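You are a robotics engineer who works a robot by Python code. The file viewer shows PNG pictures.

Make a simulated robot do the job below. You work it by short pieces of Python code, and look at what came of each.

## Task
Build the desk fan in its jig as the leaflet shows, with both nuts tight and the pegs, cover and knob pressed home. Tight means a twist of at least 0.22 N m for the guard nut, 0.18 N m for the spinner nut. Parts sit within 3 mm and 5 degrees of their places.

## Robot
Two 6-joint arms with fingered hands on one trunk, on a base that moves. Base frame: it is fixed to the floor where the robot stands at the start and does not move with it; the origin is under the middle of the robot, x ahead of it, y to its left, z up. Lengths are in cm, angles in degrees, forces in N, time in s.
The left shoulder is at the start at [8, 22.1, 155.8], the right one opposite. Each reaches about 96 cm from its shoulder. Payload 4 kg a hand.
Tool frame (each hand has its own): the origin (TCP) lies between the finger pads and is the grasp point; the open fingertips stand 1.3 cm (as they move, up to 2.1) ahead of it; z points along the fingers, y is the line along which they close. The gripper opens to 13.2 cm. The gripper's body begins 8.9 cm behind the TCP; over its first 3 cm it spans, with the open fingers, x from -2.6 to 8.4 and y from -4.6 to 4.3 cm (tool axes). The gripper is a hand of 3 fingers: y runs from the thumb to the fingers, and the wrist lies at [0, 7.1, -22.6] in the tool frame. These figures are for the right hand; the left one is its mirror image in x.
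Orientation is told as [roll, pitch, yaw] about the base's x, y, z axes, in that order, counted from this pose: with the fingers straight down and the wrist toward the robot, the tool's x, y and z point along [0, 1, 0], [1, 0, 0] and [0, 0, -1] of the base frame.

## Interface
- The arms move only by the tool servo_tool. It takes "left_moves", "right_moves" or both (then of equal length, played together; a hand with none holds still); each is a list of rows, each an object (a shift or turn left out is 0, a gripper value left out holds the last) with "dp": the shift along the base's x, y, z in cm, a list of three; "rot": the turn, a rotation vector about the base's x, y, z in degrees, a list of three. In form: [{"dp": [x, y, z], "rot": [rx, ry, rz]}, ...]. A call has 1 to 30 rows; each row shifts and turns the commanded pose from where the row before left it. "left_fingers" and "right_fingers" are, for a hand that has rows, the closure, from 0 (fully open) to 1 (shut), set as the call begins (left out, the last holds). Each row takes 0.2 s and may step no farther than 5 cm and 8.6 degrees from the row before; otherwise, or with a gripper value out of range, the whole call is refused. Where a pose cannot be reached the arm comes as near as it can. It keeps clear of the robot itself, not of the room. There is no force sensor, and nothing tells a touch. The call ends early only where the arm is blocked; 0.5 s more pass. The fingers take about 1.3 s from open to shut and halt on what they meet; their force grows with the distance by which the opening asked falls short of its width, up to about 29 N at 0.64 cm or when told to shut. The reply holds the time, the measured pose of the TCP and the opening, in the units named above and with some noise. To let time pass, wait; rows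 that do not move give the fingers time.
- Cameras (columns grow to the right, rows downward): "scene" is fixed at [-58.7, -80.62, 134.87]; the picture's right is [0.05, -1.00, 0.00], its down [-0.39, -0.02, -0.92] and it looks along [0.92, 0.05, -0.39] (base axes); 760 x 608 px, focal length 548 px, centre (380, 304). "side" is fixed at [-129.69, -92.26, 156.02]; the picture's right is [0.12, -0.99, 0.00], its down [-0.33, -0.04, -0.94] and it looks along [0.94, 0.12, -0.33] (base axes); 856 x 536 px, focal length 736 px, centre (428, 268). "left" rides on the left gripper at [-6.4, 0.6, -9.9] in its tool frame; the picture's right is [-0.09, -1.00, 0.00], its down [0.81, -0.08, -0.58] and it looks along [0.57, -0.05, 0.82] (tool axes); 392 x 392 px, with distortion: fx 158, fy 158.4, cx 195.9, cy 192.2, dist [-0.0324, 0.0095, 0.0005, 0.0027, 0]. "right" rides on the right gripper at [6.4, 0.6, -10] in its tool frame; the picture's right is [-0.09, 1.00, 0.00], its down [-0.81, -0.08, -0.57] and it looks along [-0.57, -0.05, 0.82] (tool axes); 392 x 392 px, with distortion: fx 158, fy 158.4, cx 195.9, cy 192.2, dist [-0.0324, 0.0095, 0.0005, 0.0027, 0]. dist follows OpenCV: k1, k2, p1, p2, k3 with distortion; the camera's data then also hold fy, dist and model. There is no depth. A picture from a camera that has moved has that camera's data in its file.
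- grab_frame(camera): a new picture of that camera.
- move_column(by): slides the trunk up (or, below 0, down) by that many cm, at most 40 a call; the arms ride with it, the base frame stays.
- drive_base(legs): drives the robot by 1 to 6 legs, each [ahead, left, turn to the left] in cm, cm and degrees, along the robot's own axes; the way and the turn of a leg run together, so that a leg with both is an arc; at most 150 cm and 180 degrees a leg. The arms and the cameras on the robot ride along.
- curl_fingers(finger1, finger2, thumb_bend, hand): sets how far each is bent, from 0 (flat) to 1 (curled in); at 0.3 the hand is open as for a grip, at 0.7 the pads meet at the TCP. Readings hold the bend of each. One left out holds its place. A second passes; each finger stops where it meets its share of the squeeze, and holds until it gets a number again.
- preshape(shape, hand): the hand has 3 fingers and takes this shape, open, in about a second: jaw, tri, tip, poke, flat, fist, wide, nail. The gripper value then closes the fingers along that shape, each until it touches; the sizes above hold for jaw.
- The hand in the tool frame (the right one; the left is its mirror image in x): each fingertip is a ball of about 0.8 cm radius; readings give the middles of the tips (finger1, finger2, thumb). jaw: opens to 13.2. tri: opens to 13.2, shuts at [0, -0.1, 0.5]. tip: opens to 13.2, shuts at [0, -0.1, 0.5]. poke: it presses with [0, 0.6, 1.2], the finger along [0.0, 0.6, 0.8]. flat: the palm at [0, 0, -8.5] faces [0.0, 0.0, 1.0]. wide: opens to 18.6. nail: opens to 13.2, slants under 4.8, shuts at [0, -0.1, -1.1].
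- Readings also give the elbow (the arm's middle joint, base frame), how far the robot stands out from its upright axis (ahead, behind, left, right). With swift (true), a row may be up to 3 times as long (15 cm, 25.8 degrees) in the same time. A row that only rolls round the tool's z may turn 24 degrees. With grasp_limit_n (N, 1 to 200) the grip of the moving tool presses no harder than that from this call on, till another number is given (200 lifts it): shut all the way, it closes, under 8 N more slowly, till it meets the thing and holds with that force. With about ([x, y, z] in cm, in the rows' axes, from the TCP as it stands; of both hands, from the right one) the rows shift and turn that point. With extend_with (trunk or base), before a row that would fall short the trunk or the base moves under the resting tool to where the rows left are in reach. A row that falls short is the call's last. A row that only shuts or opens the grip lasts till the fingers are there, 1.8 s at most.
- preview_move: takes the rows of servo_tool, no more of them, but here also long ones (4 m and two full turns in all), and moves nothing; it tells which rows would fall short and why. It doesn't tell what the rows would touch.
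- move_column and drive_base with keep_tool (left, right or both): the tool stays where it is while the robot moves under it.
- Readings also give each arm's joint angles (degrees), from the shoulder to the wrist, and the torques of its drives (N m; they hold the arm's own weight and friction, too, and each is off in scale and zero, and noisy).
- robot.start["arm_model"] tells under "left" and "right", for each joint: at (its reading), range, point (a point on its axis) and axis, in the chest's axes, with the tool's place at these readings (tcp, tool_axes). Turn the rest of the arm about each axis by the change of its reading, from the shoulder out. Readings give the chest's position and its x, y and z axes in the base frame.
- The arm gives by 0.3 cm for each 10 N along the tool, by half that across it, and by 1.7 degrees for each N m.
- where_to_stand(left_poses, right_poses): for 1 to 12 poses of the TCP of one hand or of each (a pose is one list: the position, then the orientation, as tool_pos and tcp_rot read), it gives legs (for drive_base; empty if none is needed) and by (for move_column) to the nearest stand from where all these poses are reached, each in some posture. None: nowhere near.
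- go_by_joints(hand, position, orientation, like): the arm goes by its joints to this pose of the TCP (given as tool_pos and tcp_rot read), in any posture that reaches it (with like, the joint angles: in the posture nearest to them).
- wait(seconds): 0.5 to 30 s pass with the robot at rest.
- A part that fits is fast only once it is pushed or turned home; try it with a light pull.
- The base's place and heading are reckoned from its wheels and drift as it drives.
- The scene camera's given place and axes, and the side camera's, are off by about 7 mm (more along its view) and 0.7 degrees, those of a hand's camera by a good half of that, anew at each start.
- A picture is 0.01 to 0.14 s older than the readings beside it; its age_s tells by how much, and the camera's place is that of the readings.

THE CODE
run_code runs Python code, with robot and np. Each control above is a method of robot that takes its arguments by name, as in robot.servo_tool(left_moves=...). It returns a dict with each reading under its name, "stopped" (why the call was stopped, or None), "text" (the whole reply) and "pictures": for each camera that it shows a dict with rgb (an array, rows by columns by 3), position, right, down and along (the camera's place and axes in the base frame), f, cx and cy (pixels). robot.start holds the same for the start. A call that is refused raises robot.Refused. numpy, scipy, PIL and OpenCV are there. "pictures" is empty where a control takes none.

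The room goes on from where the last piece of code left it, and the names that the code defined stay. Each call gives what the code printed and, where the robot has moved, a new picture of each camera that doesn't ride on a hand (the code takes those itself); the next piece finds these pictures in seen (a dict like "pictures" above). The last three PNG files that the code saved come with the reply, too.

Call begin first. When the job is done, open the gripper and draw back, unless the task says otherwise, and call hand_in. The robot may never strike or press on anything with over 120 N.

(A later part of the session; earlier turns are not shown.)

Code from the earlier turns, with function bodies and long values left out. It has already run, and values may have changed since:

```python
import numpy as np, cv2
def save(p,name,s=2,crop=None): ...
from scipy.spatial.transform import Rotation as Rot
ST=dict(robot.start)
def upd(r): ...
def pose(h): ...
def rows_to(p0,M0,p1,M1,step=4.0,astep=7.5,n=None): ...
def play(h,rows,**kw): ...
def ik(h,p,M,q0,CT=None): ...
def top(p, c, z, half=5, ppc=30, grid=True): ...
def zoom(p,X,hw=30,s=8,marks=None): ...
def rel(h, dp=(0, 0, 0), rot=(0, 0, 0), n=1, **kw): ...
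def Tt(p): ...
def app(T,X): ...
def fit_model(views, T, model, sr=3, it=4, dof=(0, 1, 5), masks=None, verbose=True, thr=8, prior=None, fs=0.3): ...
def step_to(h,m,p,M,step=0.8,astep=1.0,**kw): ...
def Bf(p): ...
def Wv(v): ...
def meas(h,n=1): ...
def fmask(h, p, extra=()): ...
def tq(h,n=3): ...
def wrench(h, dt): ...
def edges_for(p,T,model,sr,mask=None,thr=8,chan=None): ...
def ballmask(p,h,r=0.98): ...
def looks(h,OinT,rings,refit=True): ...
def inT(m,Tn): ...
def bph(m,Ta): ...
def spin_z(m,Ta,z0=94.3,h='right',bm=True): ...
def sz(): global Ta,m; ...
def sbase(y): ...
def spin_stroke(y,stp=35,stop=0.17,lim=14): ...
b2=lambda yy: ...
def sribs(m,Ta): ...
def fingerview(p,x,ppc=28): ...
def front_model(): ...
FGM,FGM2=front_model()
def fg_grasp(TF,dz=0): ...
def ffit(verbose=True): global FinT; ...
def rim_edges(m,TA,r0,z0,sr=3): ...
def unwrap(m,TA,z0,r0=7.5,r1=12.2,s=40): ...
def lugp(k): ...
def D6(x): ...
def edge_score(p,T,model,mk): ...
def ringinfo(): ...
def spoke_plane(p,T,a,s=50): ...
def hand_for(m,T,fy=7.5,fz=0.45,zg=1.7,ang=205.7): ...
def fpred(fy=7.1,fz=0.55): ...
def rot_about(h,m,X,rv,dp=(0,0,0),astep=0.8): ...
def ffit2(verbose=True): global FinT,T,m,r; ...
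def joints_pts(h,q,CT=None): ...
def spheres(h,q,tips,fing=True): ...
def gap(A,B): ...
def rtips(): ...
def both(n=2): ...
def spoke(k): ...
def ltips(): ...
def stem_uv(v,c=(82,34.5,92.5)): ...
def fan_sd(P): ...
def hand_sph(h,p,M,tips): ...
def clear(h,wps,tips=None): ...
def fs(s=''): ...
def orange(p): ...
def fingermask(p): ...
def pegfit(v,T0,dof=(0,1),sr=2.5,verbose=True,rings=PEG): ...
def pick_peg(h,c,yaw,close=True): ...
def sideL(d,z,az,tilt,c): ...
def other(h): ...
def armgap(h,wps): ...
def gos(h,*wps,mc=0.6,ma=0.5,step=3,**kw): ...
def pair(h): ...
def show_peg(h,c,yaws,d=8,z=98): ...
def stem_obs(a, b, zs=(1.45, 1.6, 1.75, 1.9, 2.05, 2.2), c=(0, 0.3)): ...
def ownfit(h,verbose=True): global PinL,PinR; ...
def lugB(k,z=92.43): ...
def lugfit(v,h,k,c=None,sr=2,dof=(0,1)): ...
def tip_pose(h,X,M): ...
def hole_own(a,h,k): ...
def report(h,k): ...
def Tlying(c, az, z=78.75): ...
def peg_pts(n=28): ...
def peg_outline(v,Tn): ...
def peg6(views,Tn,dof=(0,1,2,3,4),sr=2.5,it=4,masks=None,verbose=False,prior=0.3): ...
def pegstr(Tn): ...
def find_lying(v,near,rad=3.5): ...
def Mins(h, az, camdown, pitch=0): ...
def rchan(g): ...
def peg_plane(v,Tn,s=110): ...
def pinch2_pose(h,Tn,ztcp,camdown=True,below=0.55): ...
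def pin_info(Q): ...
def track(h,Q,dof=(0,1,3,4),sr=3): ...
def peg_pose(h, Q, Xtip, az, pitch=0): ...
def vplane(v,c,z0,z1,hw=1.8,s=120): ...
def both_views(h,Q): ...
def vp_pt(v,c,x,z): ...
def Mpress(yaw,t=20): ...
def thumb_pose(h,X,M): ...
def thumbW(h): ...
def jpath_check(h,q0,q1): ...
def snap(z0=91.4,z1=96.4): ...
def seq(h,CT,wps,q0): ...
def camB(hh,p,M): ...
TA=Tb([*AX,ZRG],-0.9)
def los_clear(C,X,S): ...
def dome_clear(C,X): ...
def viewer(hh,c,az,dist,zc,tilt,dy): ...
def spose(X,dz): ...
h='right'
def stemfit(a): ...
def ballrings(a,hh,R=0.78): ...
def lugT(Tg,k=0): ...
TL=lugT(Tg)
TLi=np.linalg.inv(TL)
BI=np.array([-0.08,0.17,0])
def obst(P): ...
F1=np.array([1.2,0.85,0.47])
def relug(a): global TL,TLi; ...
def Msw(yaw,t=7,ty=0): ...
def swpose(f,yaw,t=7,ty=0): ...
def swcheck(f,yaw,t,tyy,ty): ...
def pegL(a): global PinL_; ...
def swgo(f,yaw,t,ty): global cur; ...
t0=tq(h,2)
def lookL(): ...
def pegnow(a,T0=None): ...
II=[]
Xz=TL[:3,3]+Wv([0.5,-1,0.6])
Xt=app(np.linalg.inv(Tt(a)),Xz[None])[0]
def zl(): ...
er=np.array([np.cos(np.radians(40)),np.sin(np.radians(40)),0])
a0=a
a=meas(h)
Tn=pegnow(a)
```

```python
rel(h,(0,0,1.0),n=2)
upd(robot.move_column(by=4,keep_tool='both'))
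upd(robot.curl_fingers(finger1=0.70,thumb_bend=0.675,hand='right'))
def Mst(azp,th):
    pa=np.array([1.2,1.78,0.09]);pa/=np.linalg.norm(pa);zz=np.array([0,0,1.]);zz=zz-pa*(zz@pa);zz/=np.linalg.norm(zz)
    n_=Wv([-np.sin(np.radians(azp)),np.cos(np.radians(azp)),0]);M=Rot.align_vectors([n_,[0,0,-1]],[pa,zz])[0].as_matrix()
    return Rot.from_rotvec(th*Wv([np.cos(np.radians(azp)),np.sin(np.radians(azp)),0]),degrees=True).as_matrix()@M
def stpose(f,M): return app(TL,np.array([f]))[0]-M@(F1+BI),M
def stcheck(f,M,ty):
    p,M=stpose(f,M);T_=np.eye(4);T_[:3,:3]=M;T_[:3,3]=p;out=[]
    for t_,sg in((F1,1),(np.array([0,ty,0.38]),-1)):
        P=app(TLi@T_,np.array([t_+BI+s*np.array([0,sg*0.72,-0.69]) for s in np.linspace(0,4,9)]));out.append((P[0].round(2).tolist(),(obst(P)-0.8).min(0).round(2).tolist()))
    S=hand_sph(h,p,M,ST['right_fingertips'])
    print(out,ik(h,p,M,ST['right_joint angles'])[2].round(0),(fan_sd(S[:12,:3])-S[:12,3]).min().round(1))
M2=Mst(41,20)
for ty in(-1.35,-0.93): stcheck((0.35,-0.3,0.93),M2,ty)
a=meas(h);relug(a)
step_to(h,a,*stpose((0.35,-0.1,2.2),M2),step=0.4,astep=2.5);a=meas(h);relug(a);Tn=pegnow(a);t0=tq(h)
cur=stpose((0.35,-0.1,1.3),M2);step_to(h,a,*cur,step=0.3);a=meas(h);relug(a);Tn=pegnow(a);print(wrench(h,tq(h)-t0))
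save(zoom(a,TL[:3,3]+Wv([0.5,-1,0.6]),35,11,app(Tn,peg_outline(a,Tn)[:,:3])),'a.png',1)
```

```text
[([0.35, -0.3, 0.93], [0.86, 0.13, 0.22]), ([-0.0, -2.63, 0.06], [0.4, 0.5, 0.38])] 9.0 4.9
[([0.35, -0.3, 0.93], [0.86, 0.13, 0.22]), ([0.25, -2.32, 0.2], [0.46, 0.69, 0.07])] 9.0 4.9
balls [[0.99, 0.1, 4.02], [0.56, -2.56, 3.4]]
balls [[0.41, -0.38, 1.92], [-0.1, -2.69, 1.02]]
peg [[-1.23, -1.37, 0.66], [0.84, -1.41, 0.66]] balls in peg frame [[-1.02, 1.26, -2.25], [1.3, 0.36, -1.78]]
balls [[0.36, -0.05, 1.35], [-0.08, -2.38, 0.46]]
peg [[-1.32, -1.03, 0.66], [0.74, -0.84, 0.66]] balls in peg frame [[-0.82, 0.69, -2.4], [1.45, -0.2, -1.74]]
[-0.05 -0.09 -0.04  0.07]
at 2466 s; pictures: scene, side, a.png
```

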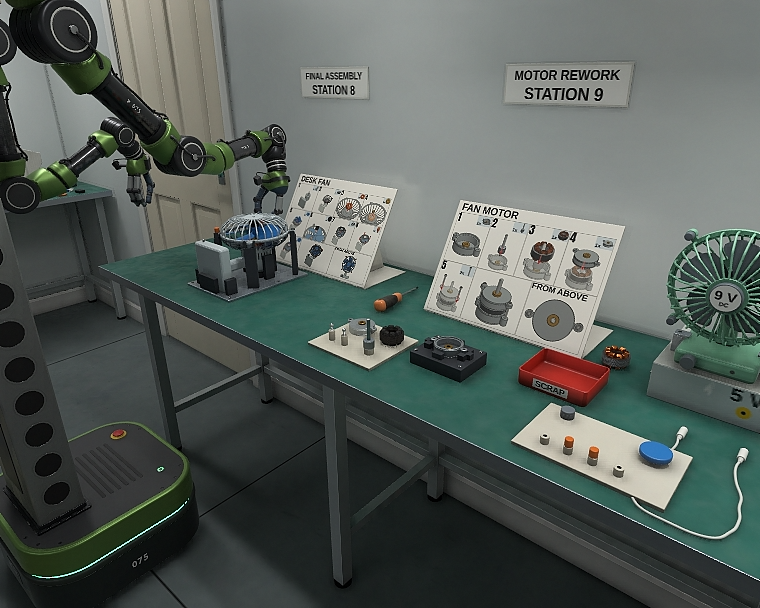

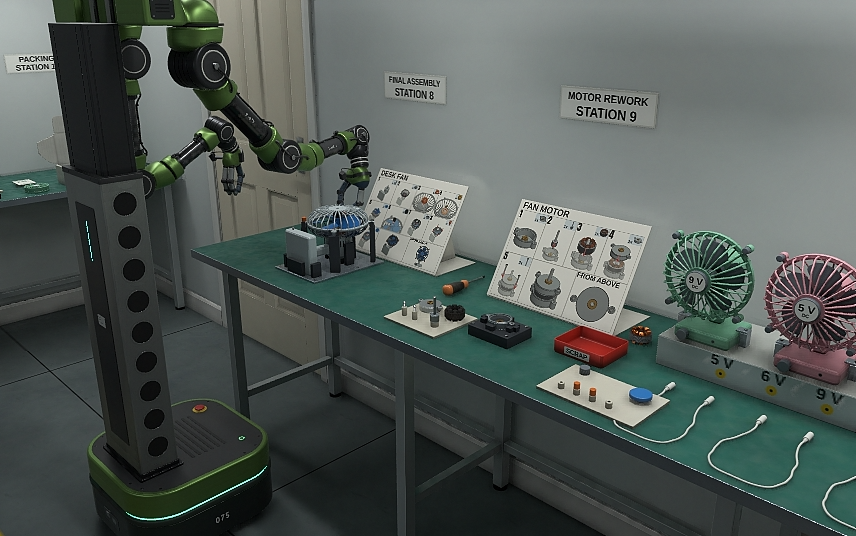

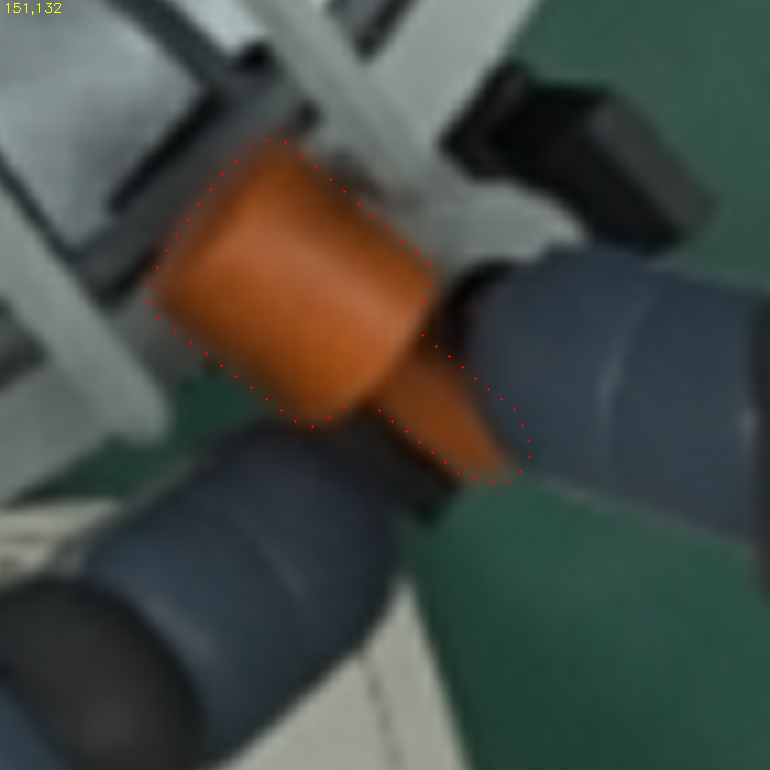

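```python
def stgo(f,M=None):
    global cur
    w_=stpose(f,M2 if M is None else M);n=int(max(2,np.ceil(np.linalg.norm(w_[0]-cur[0])/0.15)));play(h,rows_to(*cur,*w_,n=n));cur=w_
def info(T0=None):
    a=meas(h);Tg=fit_model([a],TA,FGM2,sr=2.5,dof=(0,1,2,5),masks=[fmask('right',a)],verbose=False);print('balls',app(np.linalg.inv(lugT(Tg))@Tt(a),np.array(ST['right_fingertips'])+BI)[[0,2]].round(2).tolist(),wrench(h,tq(h,2)-t0));Tn=pegnow(a,T0)
    II.append(zoom(a,TL[:3,3]+Wv([0.5,-1,0.6]),35,8,app(Tn,peg_outline(a,Tn)[:,:3])));return a,Tn
II=[]
upd(robot.curl_fingers(thumb_bend=0.635,hand='right'))
stgo((0.22,0.22,1.3));stgo((0.22,0.22,1.0));a,Tn=info(Tn)
stgo((0.22,-0.05,0.95));a,Tn=info(Tn)
stgo((0.25,-0.27,0.92));a,Tn=info(Tn)
save(np.hstack(II),'a.png',1)
```

```text
balls [[0.28, 0.21, 1.17], [-0.52, -2.64, 0.1]] [ 0.24  0.06 -0.04  0.03]
peg [[-1.27, -0.95, 0.79], [0.78, -0.69, 0.79]] balls in peg frame [[-0.96, 0.38, -2.32], [1.77, -0.69, -1.18]]
balls [[0.27, -0.14, 1.2], [-0.56, -2.98, 0.13]] [-0.11  0.04  0.2   0.05]
peg [[-1.3, -1.13, 0.75], [0.75, -0.85, 0.75]] balls in peg frame [[-0.77, 0.45, -2.31], [1.94, -0.62, -1.12]]
balls [[0.35, -0.3, 1.23], [-0.57, -3.2, 0.15]] [-0.49  0.65  0.13  0.03]
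peg [[-1.3, -1.17, 0.79], [0.75, -0.94, 0.79]] balls in peg frame [[-0.68, 0.44, -2.37], [2.1, -0.63, -1.13]]
at 2475 s; pictures: scene, side, a.png
```

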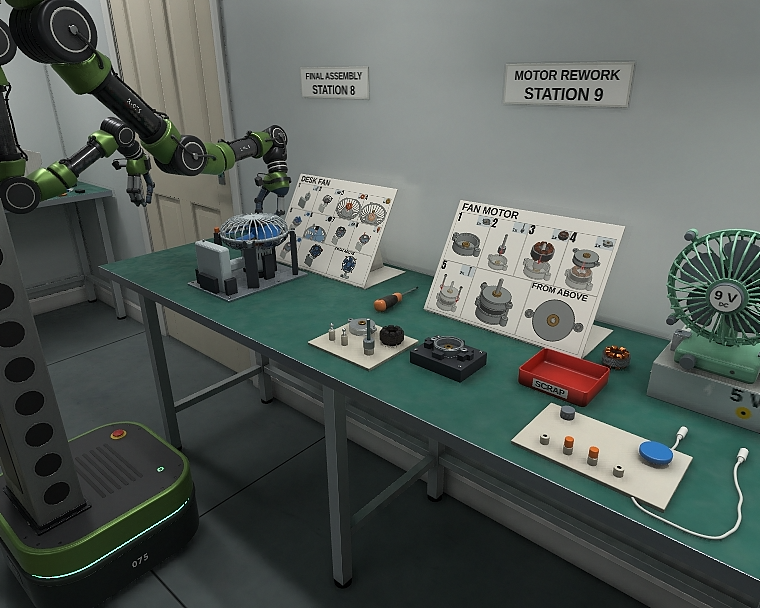

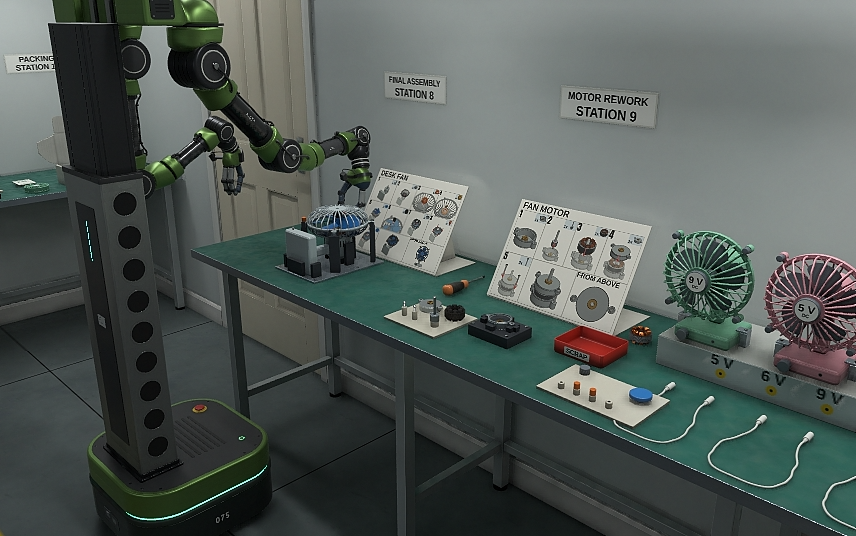

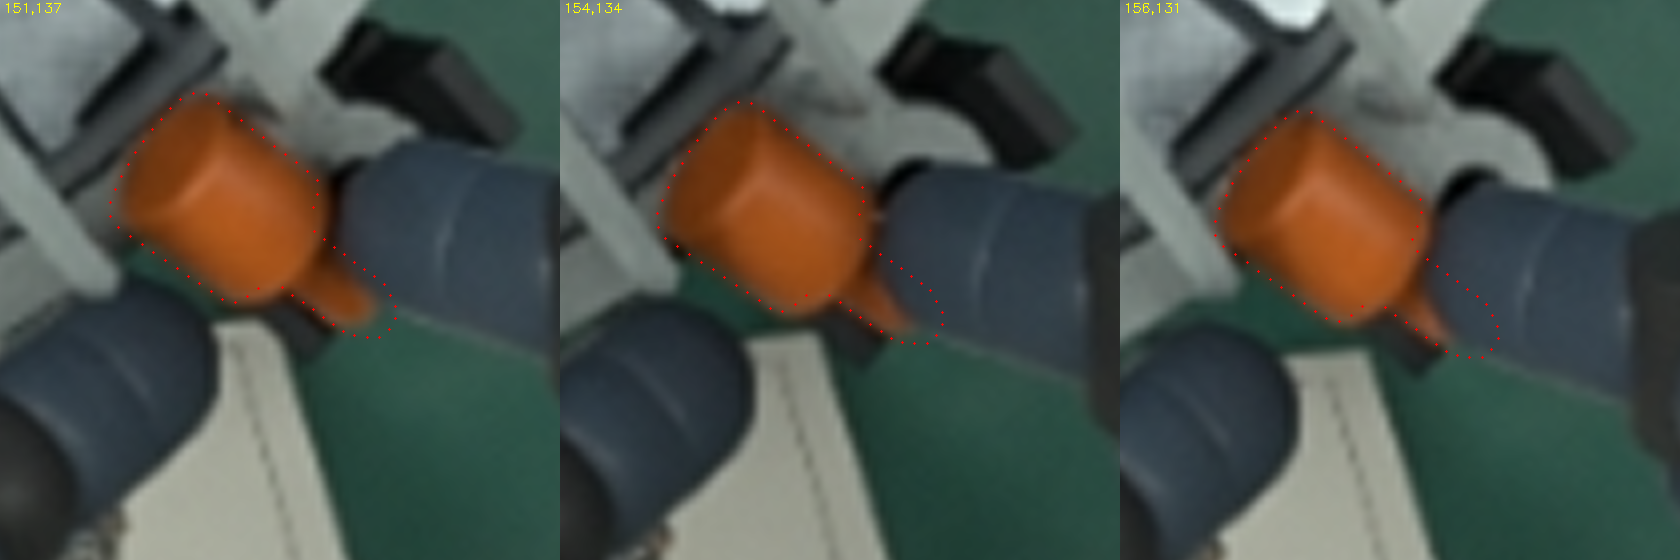

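```python
II=[]
stgo((0.15,0.35,1.15));a,Tn=info(Tn)
for z in(0.95,0.82,0.7,0.6):
    stgo((0.05,0.38,z));F=wrench(h,tq(h,3)-t0);print(z,F,ST['right_fingertips'][0],Bf(pose(h)[0]).round(2))
    if F[2]>1.3: break
a,Tn=info(Tn)
T2=peg6([a],Tn,dof=(0,2,3,4),sr=2,masks=[ballmask(a,'right',0.85)],verbose=True)
save(np.hstack(II),'a.png',1)
```

```text
balls [[0.28, 0.42, 1.37], [-0.44, -2.39, 0.39]] [ 0.24  0.28  0.19 -0.02]
peg [[-1.21, -1.03, 0.8], [0.83, -0.69, 0.8]] balls in peg frame [[-1.18, 0.57, -2.34], [1.55, -0.48, -1.1]]
0.95 [2.44 1.36 1.21 0.09] [1.19, 0.86, 0.51] [106.53  37.59  93.54]
0.82 [2.24 1.32 2.07 0.08] [1.19, 0.86, 0.51] [106.5   37.49  93.42]
balls [[0.27, 0.27, 1.07], [-0.54, -2.55, 0.12]] [2.26 1.51 1.54 0.13]
peg [[-1.22, -1.14, 0.73], [0.82, -0.83, 0.73]] balls in peg frame [[-1.17, 0.33, -2.32], [1.49, -0.61, -1.1]]
peg head centre [105.2   36.47  93.14] stem az 49.7 el -19.5 n 44 med 0.19
at 2484 s; pictures: scene, side, a.png
```

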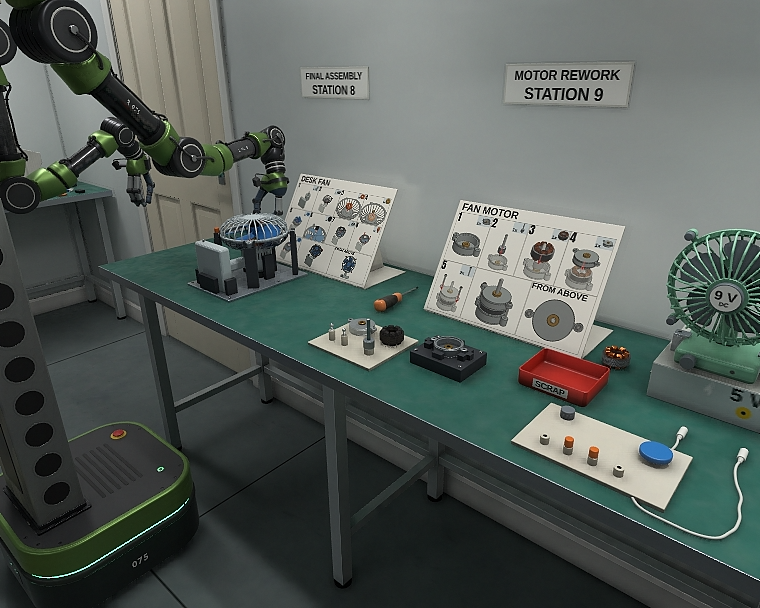

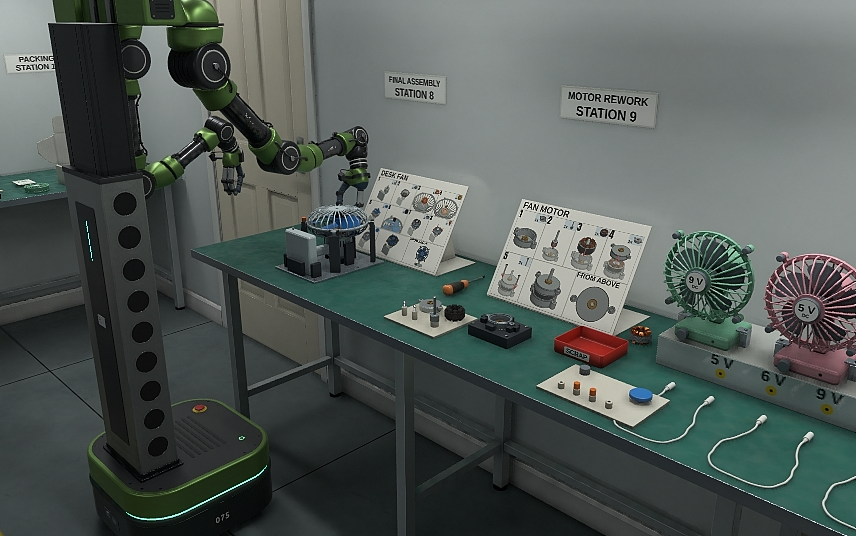

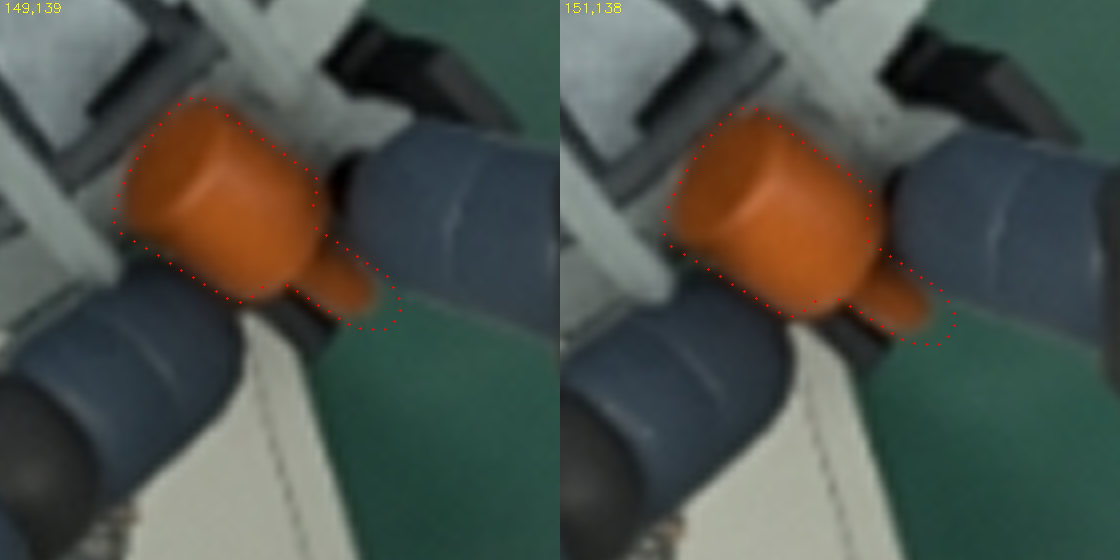

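```python
II=[];M2=Mst(41,16)
stgo((0.5,0.25,1.15));t0=tq(h,3)
upd(robot.curl_fingers(thumb_bend=0.665,hand='right'))
for z in(0.95,0.82,0.7,0.6):
    stgo((0.45,0.2,z));F=wrench(h,tq(h,3)-t0);print(z,F,ST['right_fingertips'][0],Bf(pose(h)[0]).round(2))
    if F[2]>1.0: break
a,Tn=info(Tn)
T2=peg6([a],Tn,dof=(0,2,3,4),sr=2,masks=[ballmask(a,'right',0.85)],verbose=True)
save(np.hstack(II),'a.png',1.4)
```

```text
0.95 [-0.1  -0.14  0.22 -0.02] [1.19, 0.86, 0.51] [106.85  37.6   93.68]
0.82 [ 0.49 -0.45  0.31 -0.  ] [1.19, 0.86, 0.51] [106.88  37.6   93.49]
0.7 [ 0.25  0.02  0.52 -0.02] [1.19, 0.86, 0.51] [106.91  37.58  93.24]
0.6 [ 0.72 -0.14  2.42  0.03] [1.19, 0.86, 0.51] [106.65  37.46  93.43]
balls [[0.45, 0.2, 0.97], [-0.04, -2.36, 0.18]] [ 0.36  0.21  2.81 -0.07]
peg [[-1.24, -1.01, 0.73], [0.8, -0.7, 0.73]] balls in peg frame [[-0.95, 0.23, -2.49], [1.51, -0.56, -1.62]]
peg head centre [105.09  36.46  93.14] stem az 49.7 el -18.9 n 43 med 0.17
at 2498 s; pictures: scene, side, a.png
```

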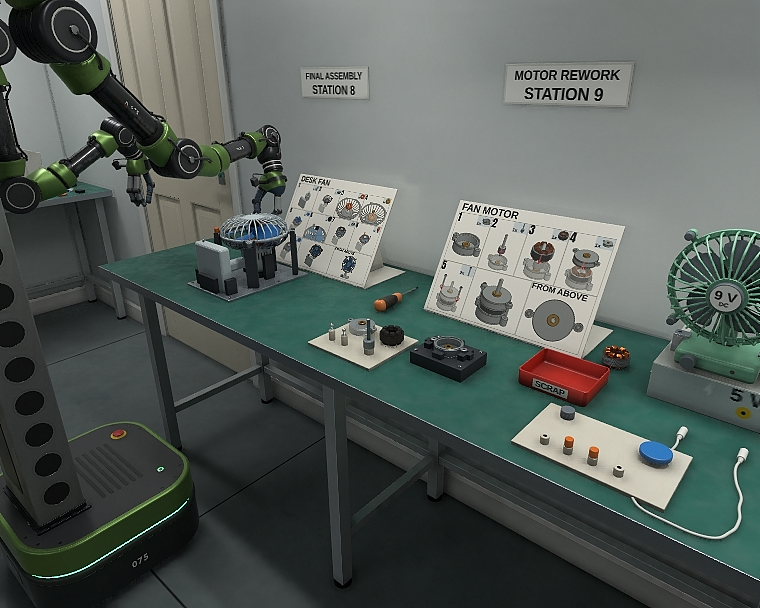

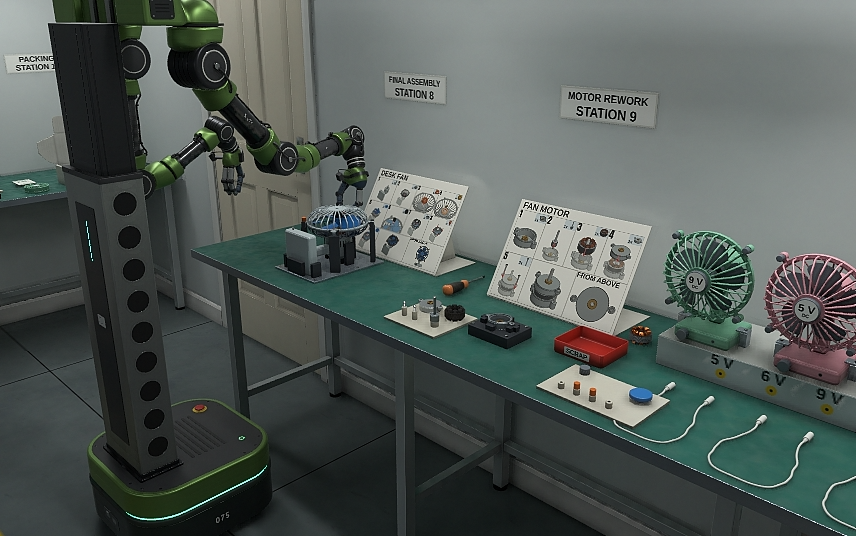

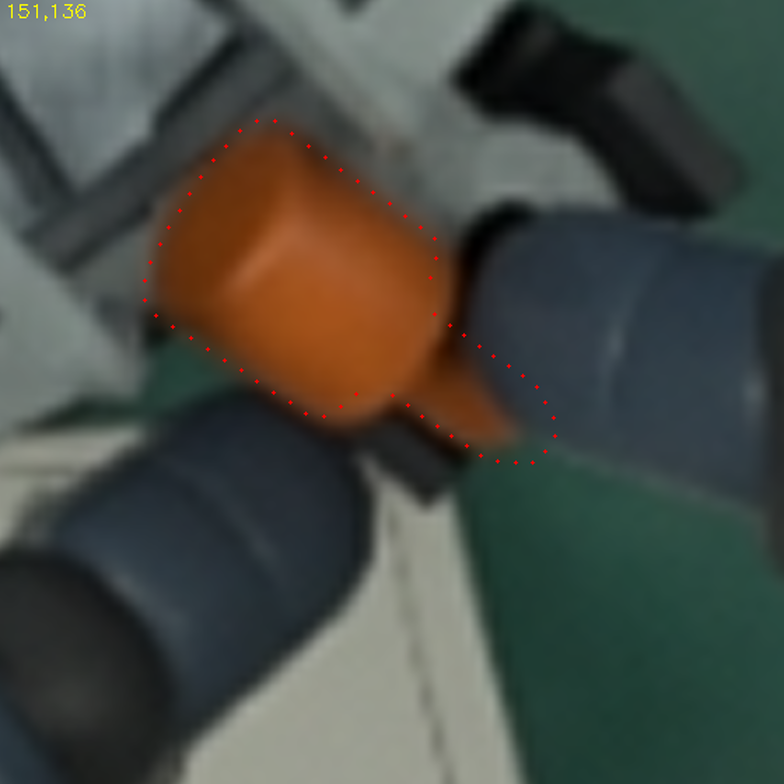

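```python
II=[]
def info2(T0):
    a=meas(h);Tg=fit_model([a],TA,FGM2,sr=2.5,dof=(0,1,2,5),masks=[fmask('right',a)],verbose=False);Li=np.linalg.inv(lugT(Tg))
    Tn=peg6([a],T0,dof=(0,2,3,4),sr=3,it=5,masks=[ballmask(a,'right',0.88)]);P=app(Li@Tn,np.array([[0,0,-0.635],[0,0,-2.7]]));tp=np.array(ST['right_fingertips'])+BI
    print('balls',app(Li@Tt(a),tp)[[0,2]].round(2).tolist(),'peg',P.round(2).tolist(),wrench(h,tq(h,2)-t0))
    II.append(zoom(a,TL[:3,3]+Wv([0.5,-1,0.6]),35,8,app(Tn,peg_outline(a,Tn)[:,:3])));return a,Tn
stgo((0.8,0.1,1.4));stgo((0.9,-1.5,1.4));stgo((0.5,-1.5,1.32));t0=tq(h,2);a,Tn=info2(T2)
for r_ in(0.28,0.1):
    stgo((r_,-1.5,1.32));a,Tn=info2(Tn)
save(np.hstack(II),'a.png',1)
```

```text
balls [[0.61, -1.43, 1.51], [0.12, -4.01, 0.81]] peg [[-1.12, -1.04, 0.72], [0.76, -0.84, -0.1]] [-0.08  0.04 -0.21 -0.02]
balls [[0.39, -1.47, 1.4], [-0.1, -4.06, 0.7]] peg [[-1.14, -1.05, 0.72], [0.73, -0.82, -0.1]] [-0.23  0.05 -0.19  0.02]
balls [[0.23, -1.46, 1.49], [-0.26, -3.97, 0.71]] peg [[-1.22, -1.02, 0.7], [0.73, -0.91, 0.03]] [-0.    0.3   0.94  0.04]
at 2511 s; pictures: scene, side, a.png
```

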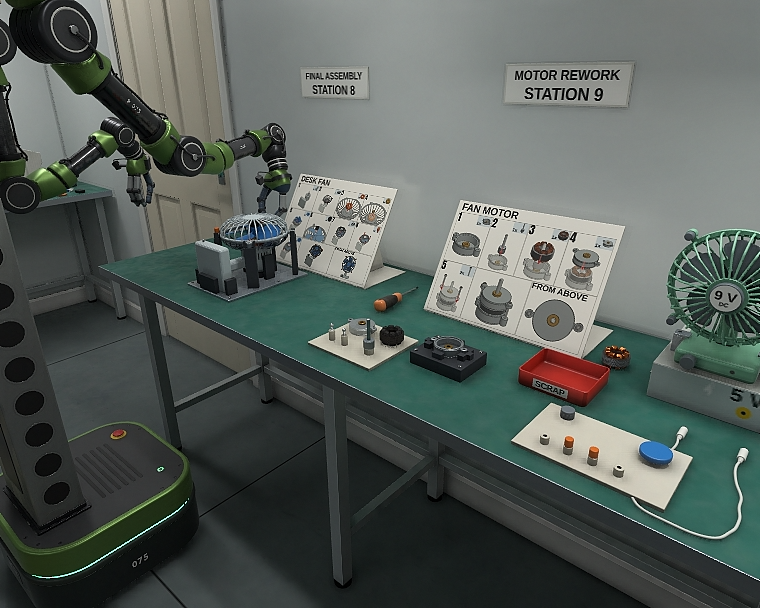

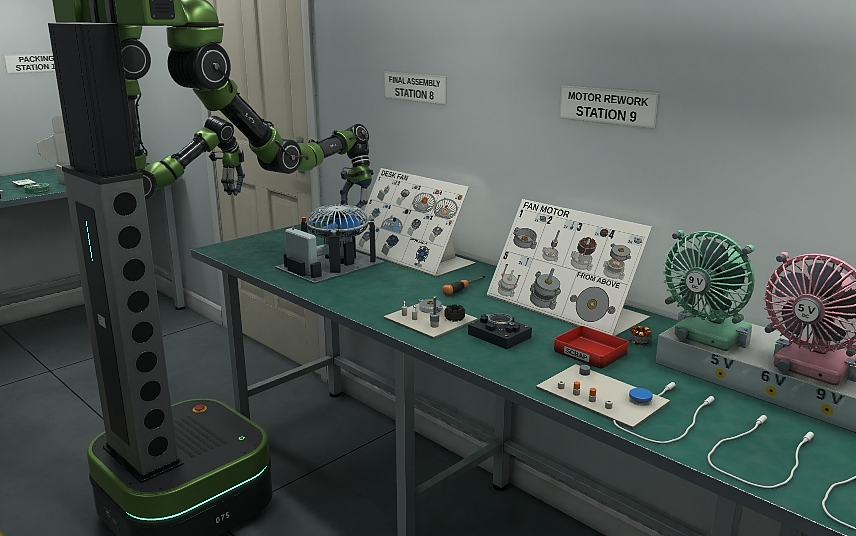

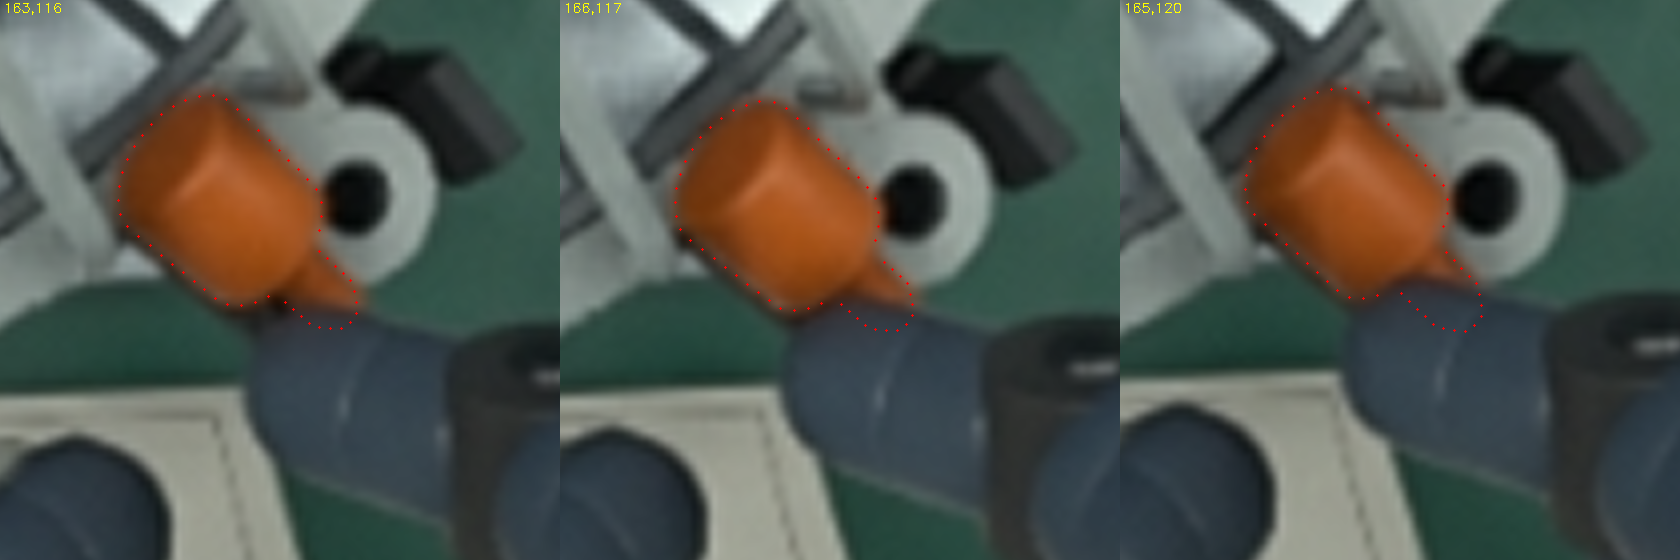

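```python
II=[]
for f in[(0.0,-1.55,1.5),(-0.13,-1.55,1.62)]:
    stgo(f);a,Tn=info2(Tn)
save(np.hstack(II),'a.png',1)
```

```text
balls [[0.1, -1.57, 1.73], [-0.4, -4.09, 0.96]] peg [[-1.22, -0.97, 0.76], [0.69, -0.88, -0.02]] [ 0.1  -0.01  0.27  0.03]
balls [[-0.0, -1.52, 1.84], [-0.5, -4.04, 1.07]] peg [[-1.33, -0.96, 0.83], [0.7, -1.05, 0.45]] [-0.01  0.34 -0.04 -0.07]
at 2516 s; pictures: scene, side, a.png
```

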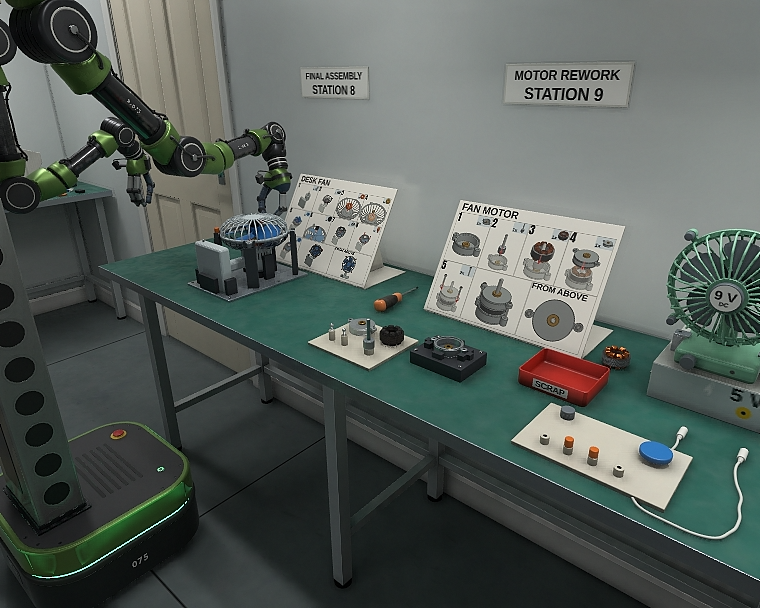

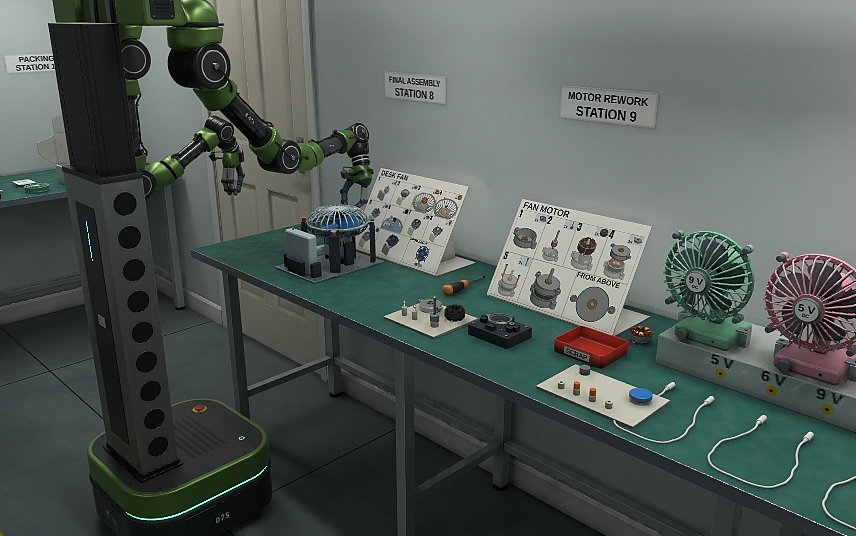

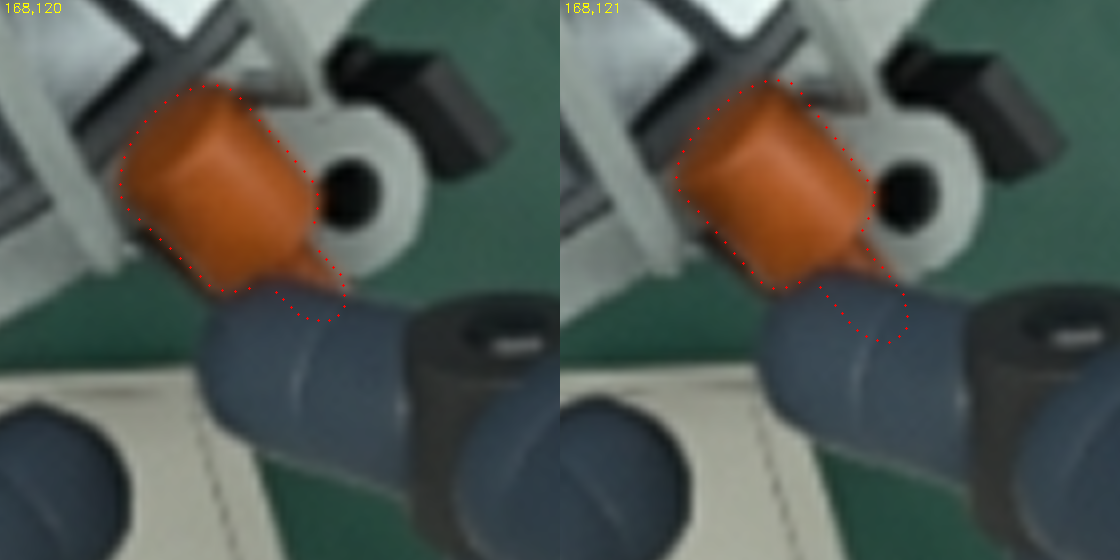

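```python
II=[]
stgo((-0.28,-1.55,1.64));a,Tn=info2(Tn)
stgo((0.2,-1.55,2.1));stgo((0.9,-0.2,2.1));a,Tn=info2(Tn)
save(np.hstack(II),'a.png',1)
```

```text
balls [[-0.06, -1.57, 1.82], [-0.55, -4.08, 1.04]] peg [[-1.37, -0.99, 0.85], [0.7, -1.03, 0.75]] [ 0.01  0.05 -0.12 -0.02]
balls [[1.11, -0.19, 2.28], [0.63, -2.72, 1.51]] peg [[-1.17, -0.96, 0.83], [0.77, -0.99, 0.12]] [ 0.11 -0.02  0.33 -0.13]
at 2523 s; pictures: scene, side, a.png
```

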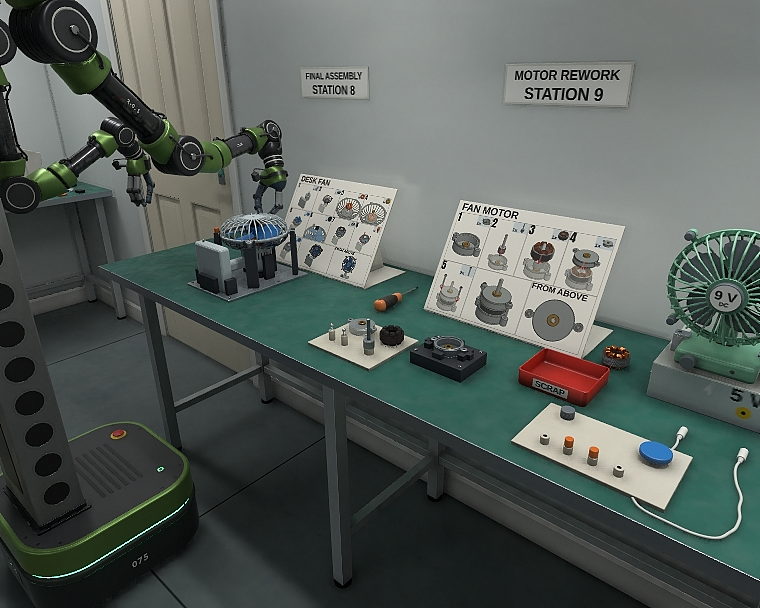

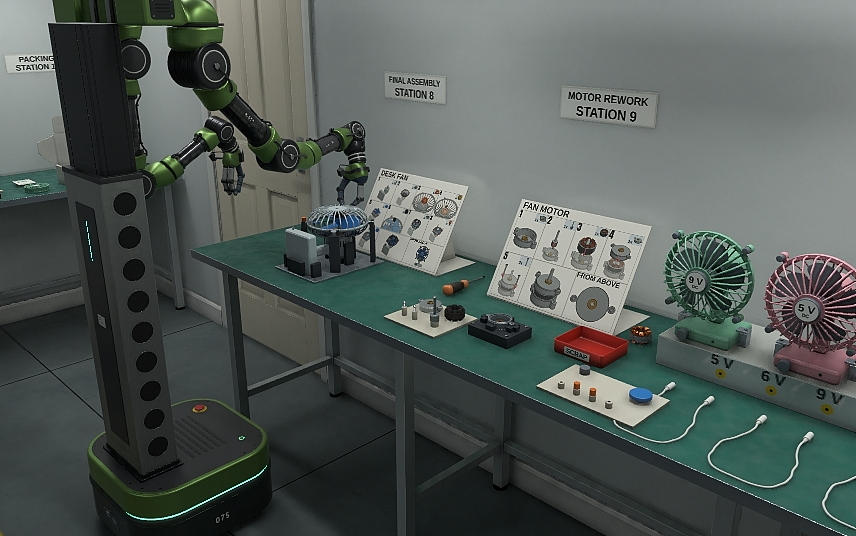

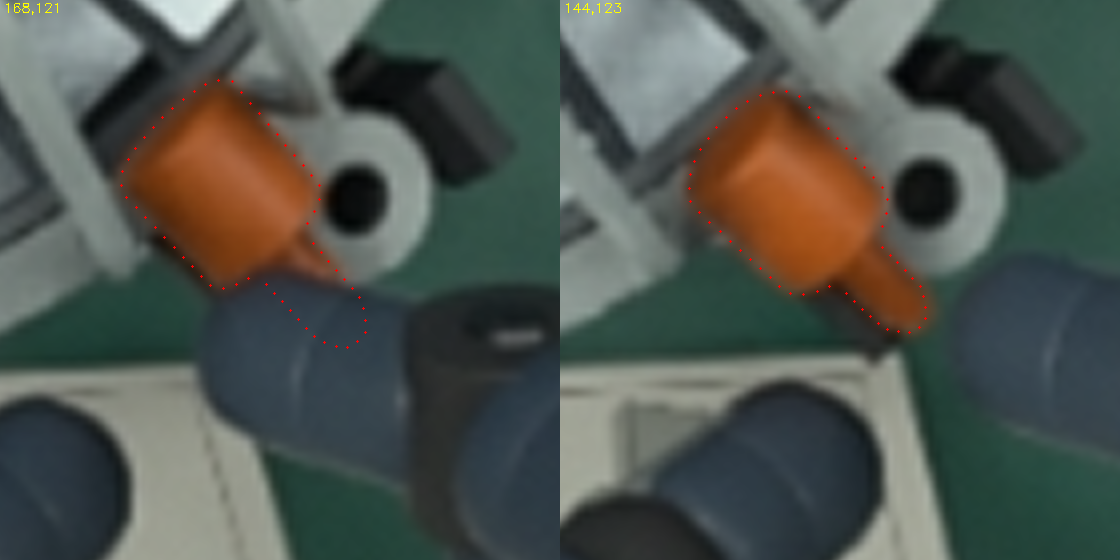

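```python
II=[]
stgo((0.7,-1.55,1.9));stgo((0.3,-1.55,1.5));stgo((0.0,-1.55,1.52));stgo((-0.28,-1.55,1.6));a,Tn=info2(Tn)
stgo((-0.5,-1.68,1.58));a,Tn=info2(Tn)
stgo((0.0,-1.75,2.05));stgo((0.8,-0.2,2.1));a,Tn=info2(Tn)
save(np.hstack(II),'a.png',1)
```

```text
balls [[-0.07, -1.52, 1.78], [-0.56, -4.04, 1.01]] peg [[-1.4, -0.96, 0.91], [0.66, -1.04, 0.83]] [-0.01 -0.11  0.49  0.02]
balls [[-0.24, -1.67, 1.76], [-0.73, -4.19, 0.99]] peg [[-1.46, -0.98, 0.78], [0.53, -1.52, 0.89]] [-0.23 -0.13  0.49 -0.01]
balls [[1.04, -0.2, 2.2], [0.56, -2.72, 1.43]] peg [[-1.44, -0.99, 0.83], [0.59, -1.36, 0.86]] [ 0.02 -0.03  0.36  0.01]
at 2538 s; pictures: scene, side, a.png
```

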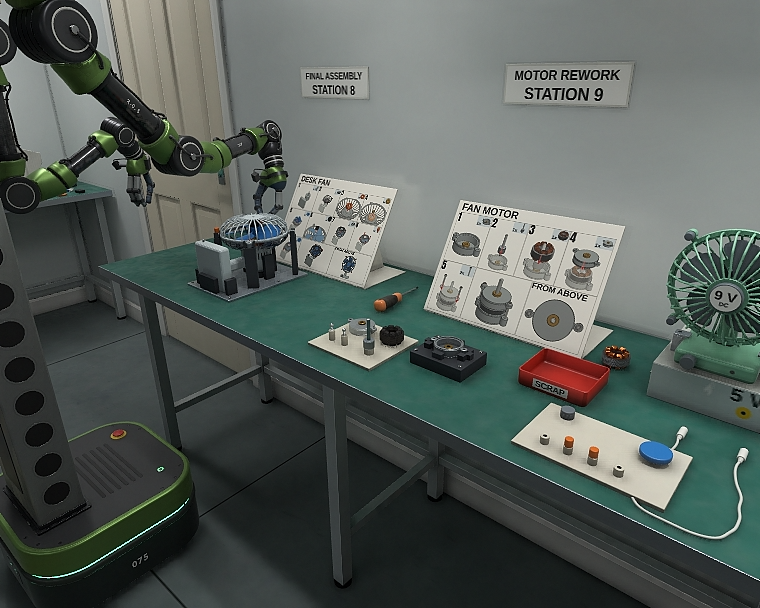

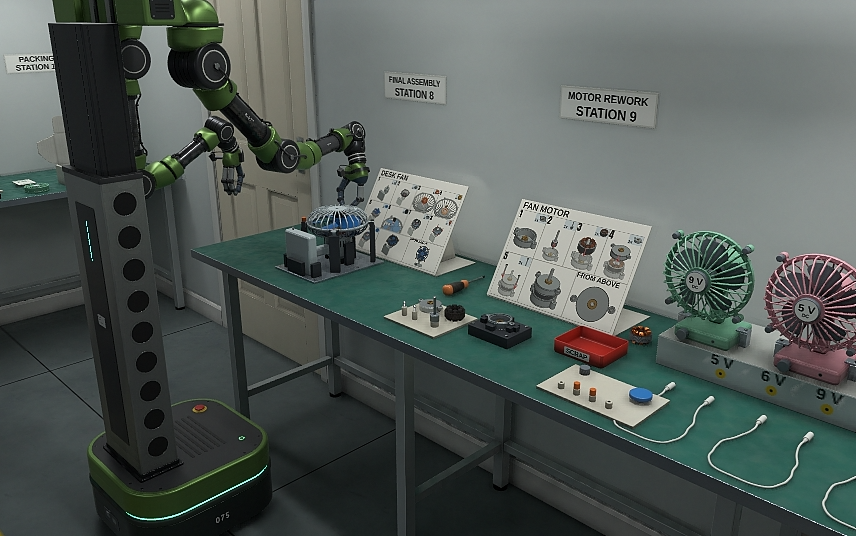

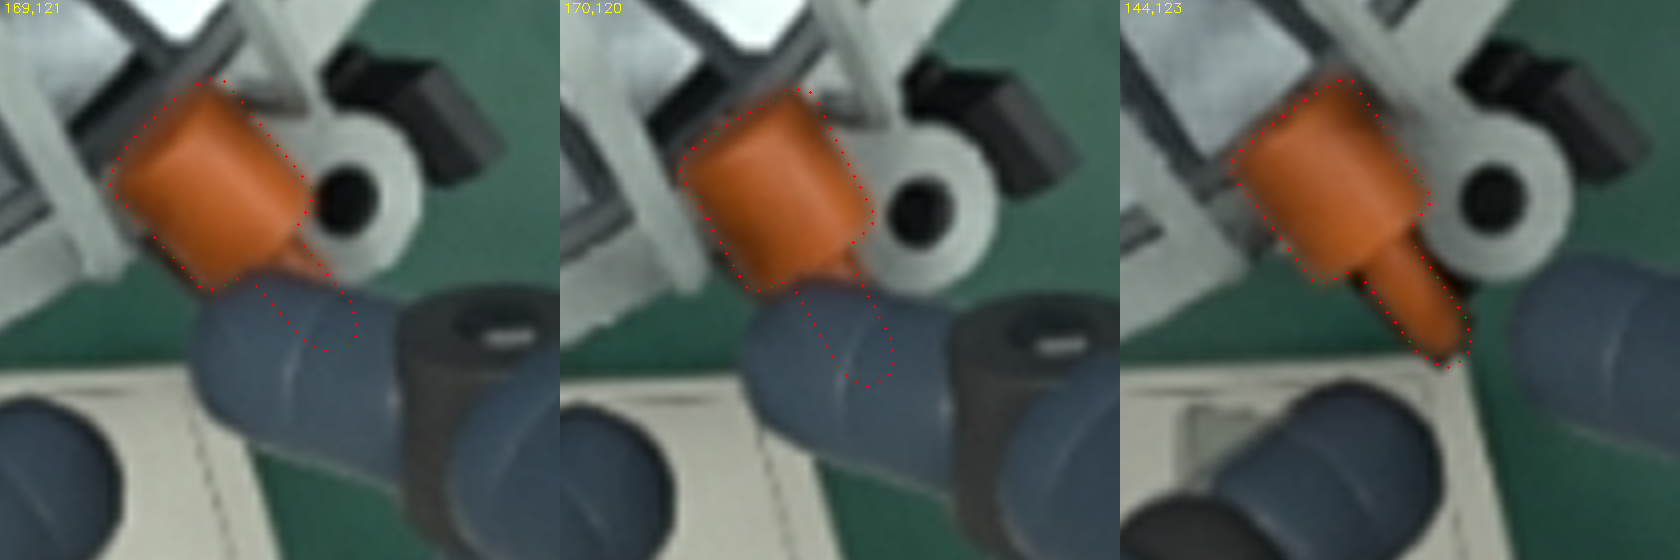

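```python
II=[];M2=Mst(35,16);stcheck((0.33,-0.26,0.97),M2,-1.2)
upd(robot.curl_fingers(finger1=0.685,thumb_bend=0.68,hand='right'))
def info3(T0=None):
    a=meas(h);Tg=fit_model([a],TA,FGM2,sr=2.5,dof=(0,1,2,5),masks=[fmask('right',a)],verbose=False);L=lugT(Tg);Li=np.linalg.inv(L)
    T0=Tlying(Bf(app(L,np.array([[-1.38,-1.0,0]]))[0]),34,Bf(L[:3,3])[2]+0.75)
    Tn=peg6([a],T0,dof=(0,2,4),sr=3,it=5,masks=[ballmask(a,'right',0.95)]);P=app(Li@Tn,np.array([[0,0,-0.635],[0,0,-2.7]]));tp=np.array(ST['right_fingertips'])+BI
    print('balls',app(Li@Tt(a),tp)[[0,2]].round(2).tolist(),'peg',P.round(2).tolist(),'in peg',app(np.linalg.inv(Tn)@Tt(a),tp[[0,2]]).round(2).tolist(),wrench(h,tq(h,2)-t0))
    II.append(zoom(a,TL[:3,3]+Wv([0.5,-1,0.6]),35,8,app(Tn,peg_outline(a,Tn)[:,:3])));return a,Tn
stgo((1.2,-0.4,2.0));stgo((1.2,-0.4,0.78));t0=tq(h,2);a,Tn=info3()
stgo((0.65,-0.32,0.75));a,Tn=info3()
save(np.hstack(II),'a.png',1.3)
```

```text
[([0.33, -0.26, 0.97], [0.83, 0.17, 0.28]), ([-0.14, -2.49, 0.31], [-0.07, 0.42, 0.24])] 6.0 5.4
balls [[1.67, -0.26, 0.97], [0.88, -2.69, 0.1]] peg [[-1.45, -1.0, 0.75], [0.58, -1.36, 0.75]] in peg [[-1.26, 0.22, -3.59], [1.27, -0.65, -3.22]] [-0.24 -0.23 -0.41  0.02]
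balls [[1.03, -0.13, 0.97], [0.23, -2.56, 0.1]] peg [[-1.45, -1.01, 0.75], [0.59, -1.35, 0.75]] in peg [[-1.28, 0.22, -2.94], [1.25, -0.65, -2.55]] [ 0.16 -0.08  0.89  0.05]
at 2548 s; pictures: scene, side, a.png
```

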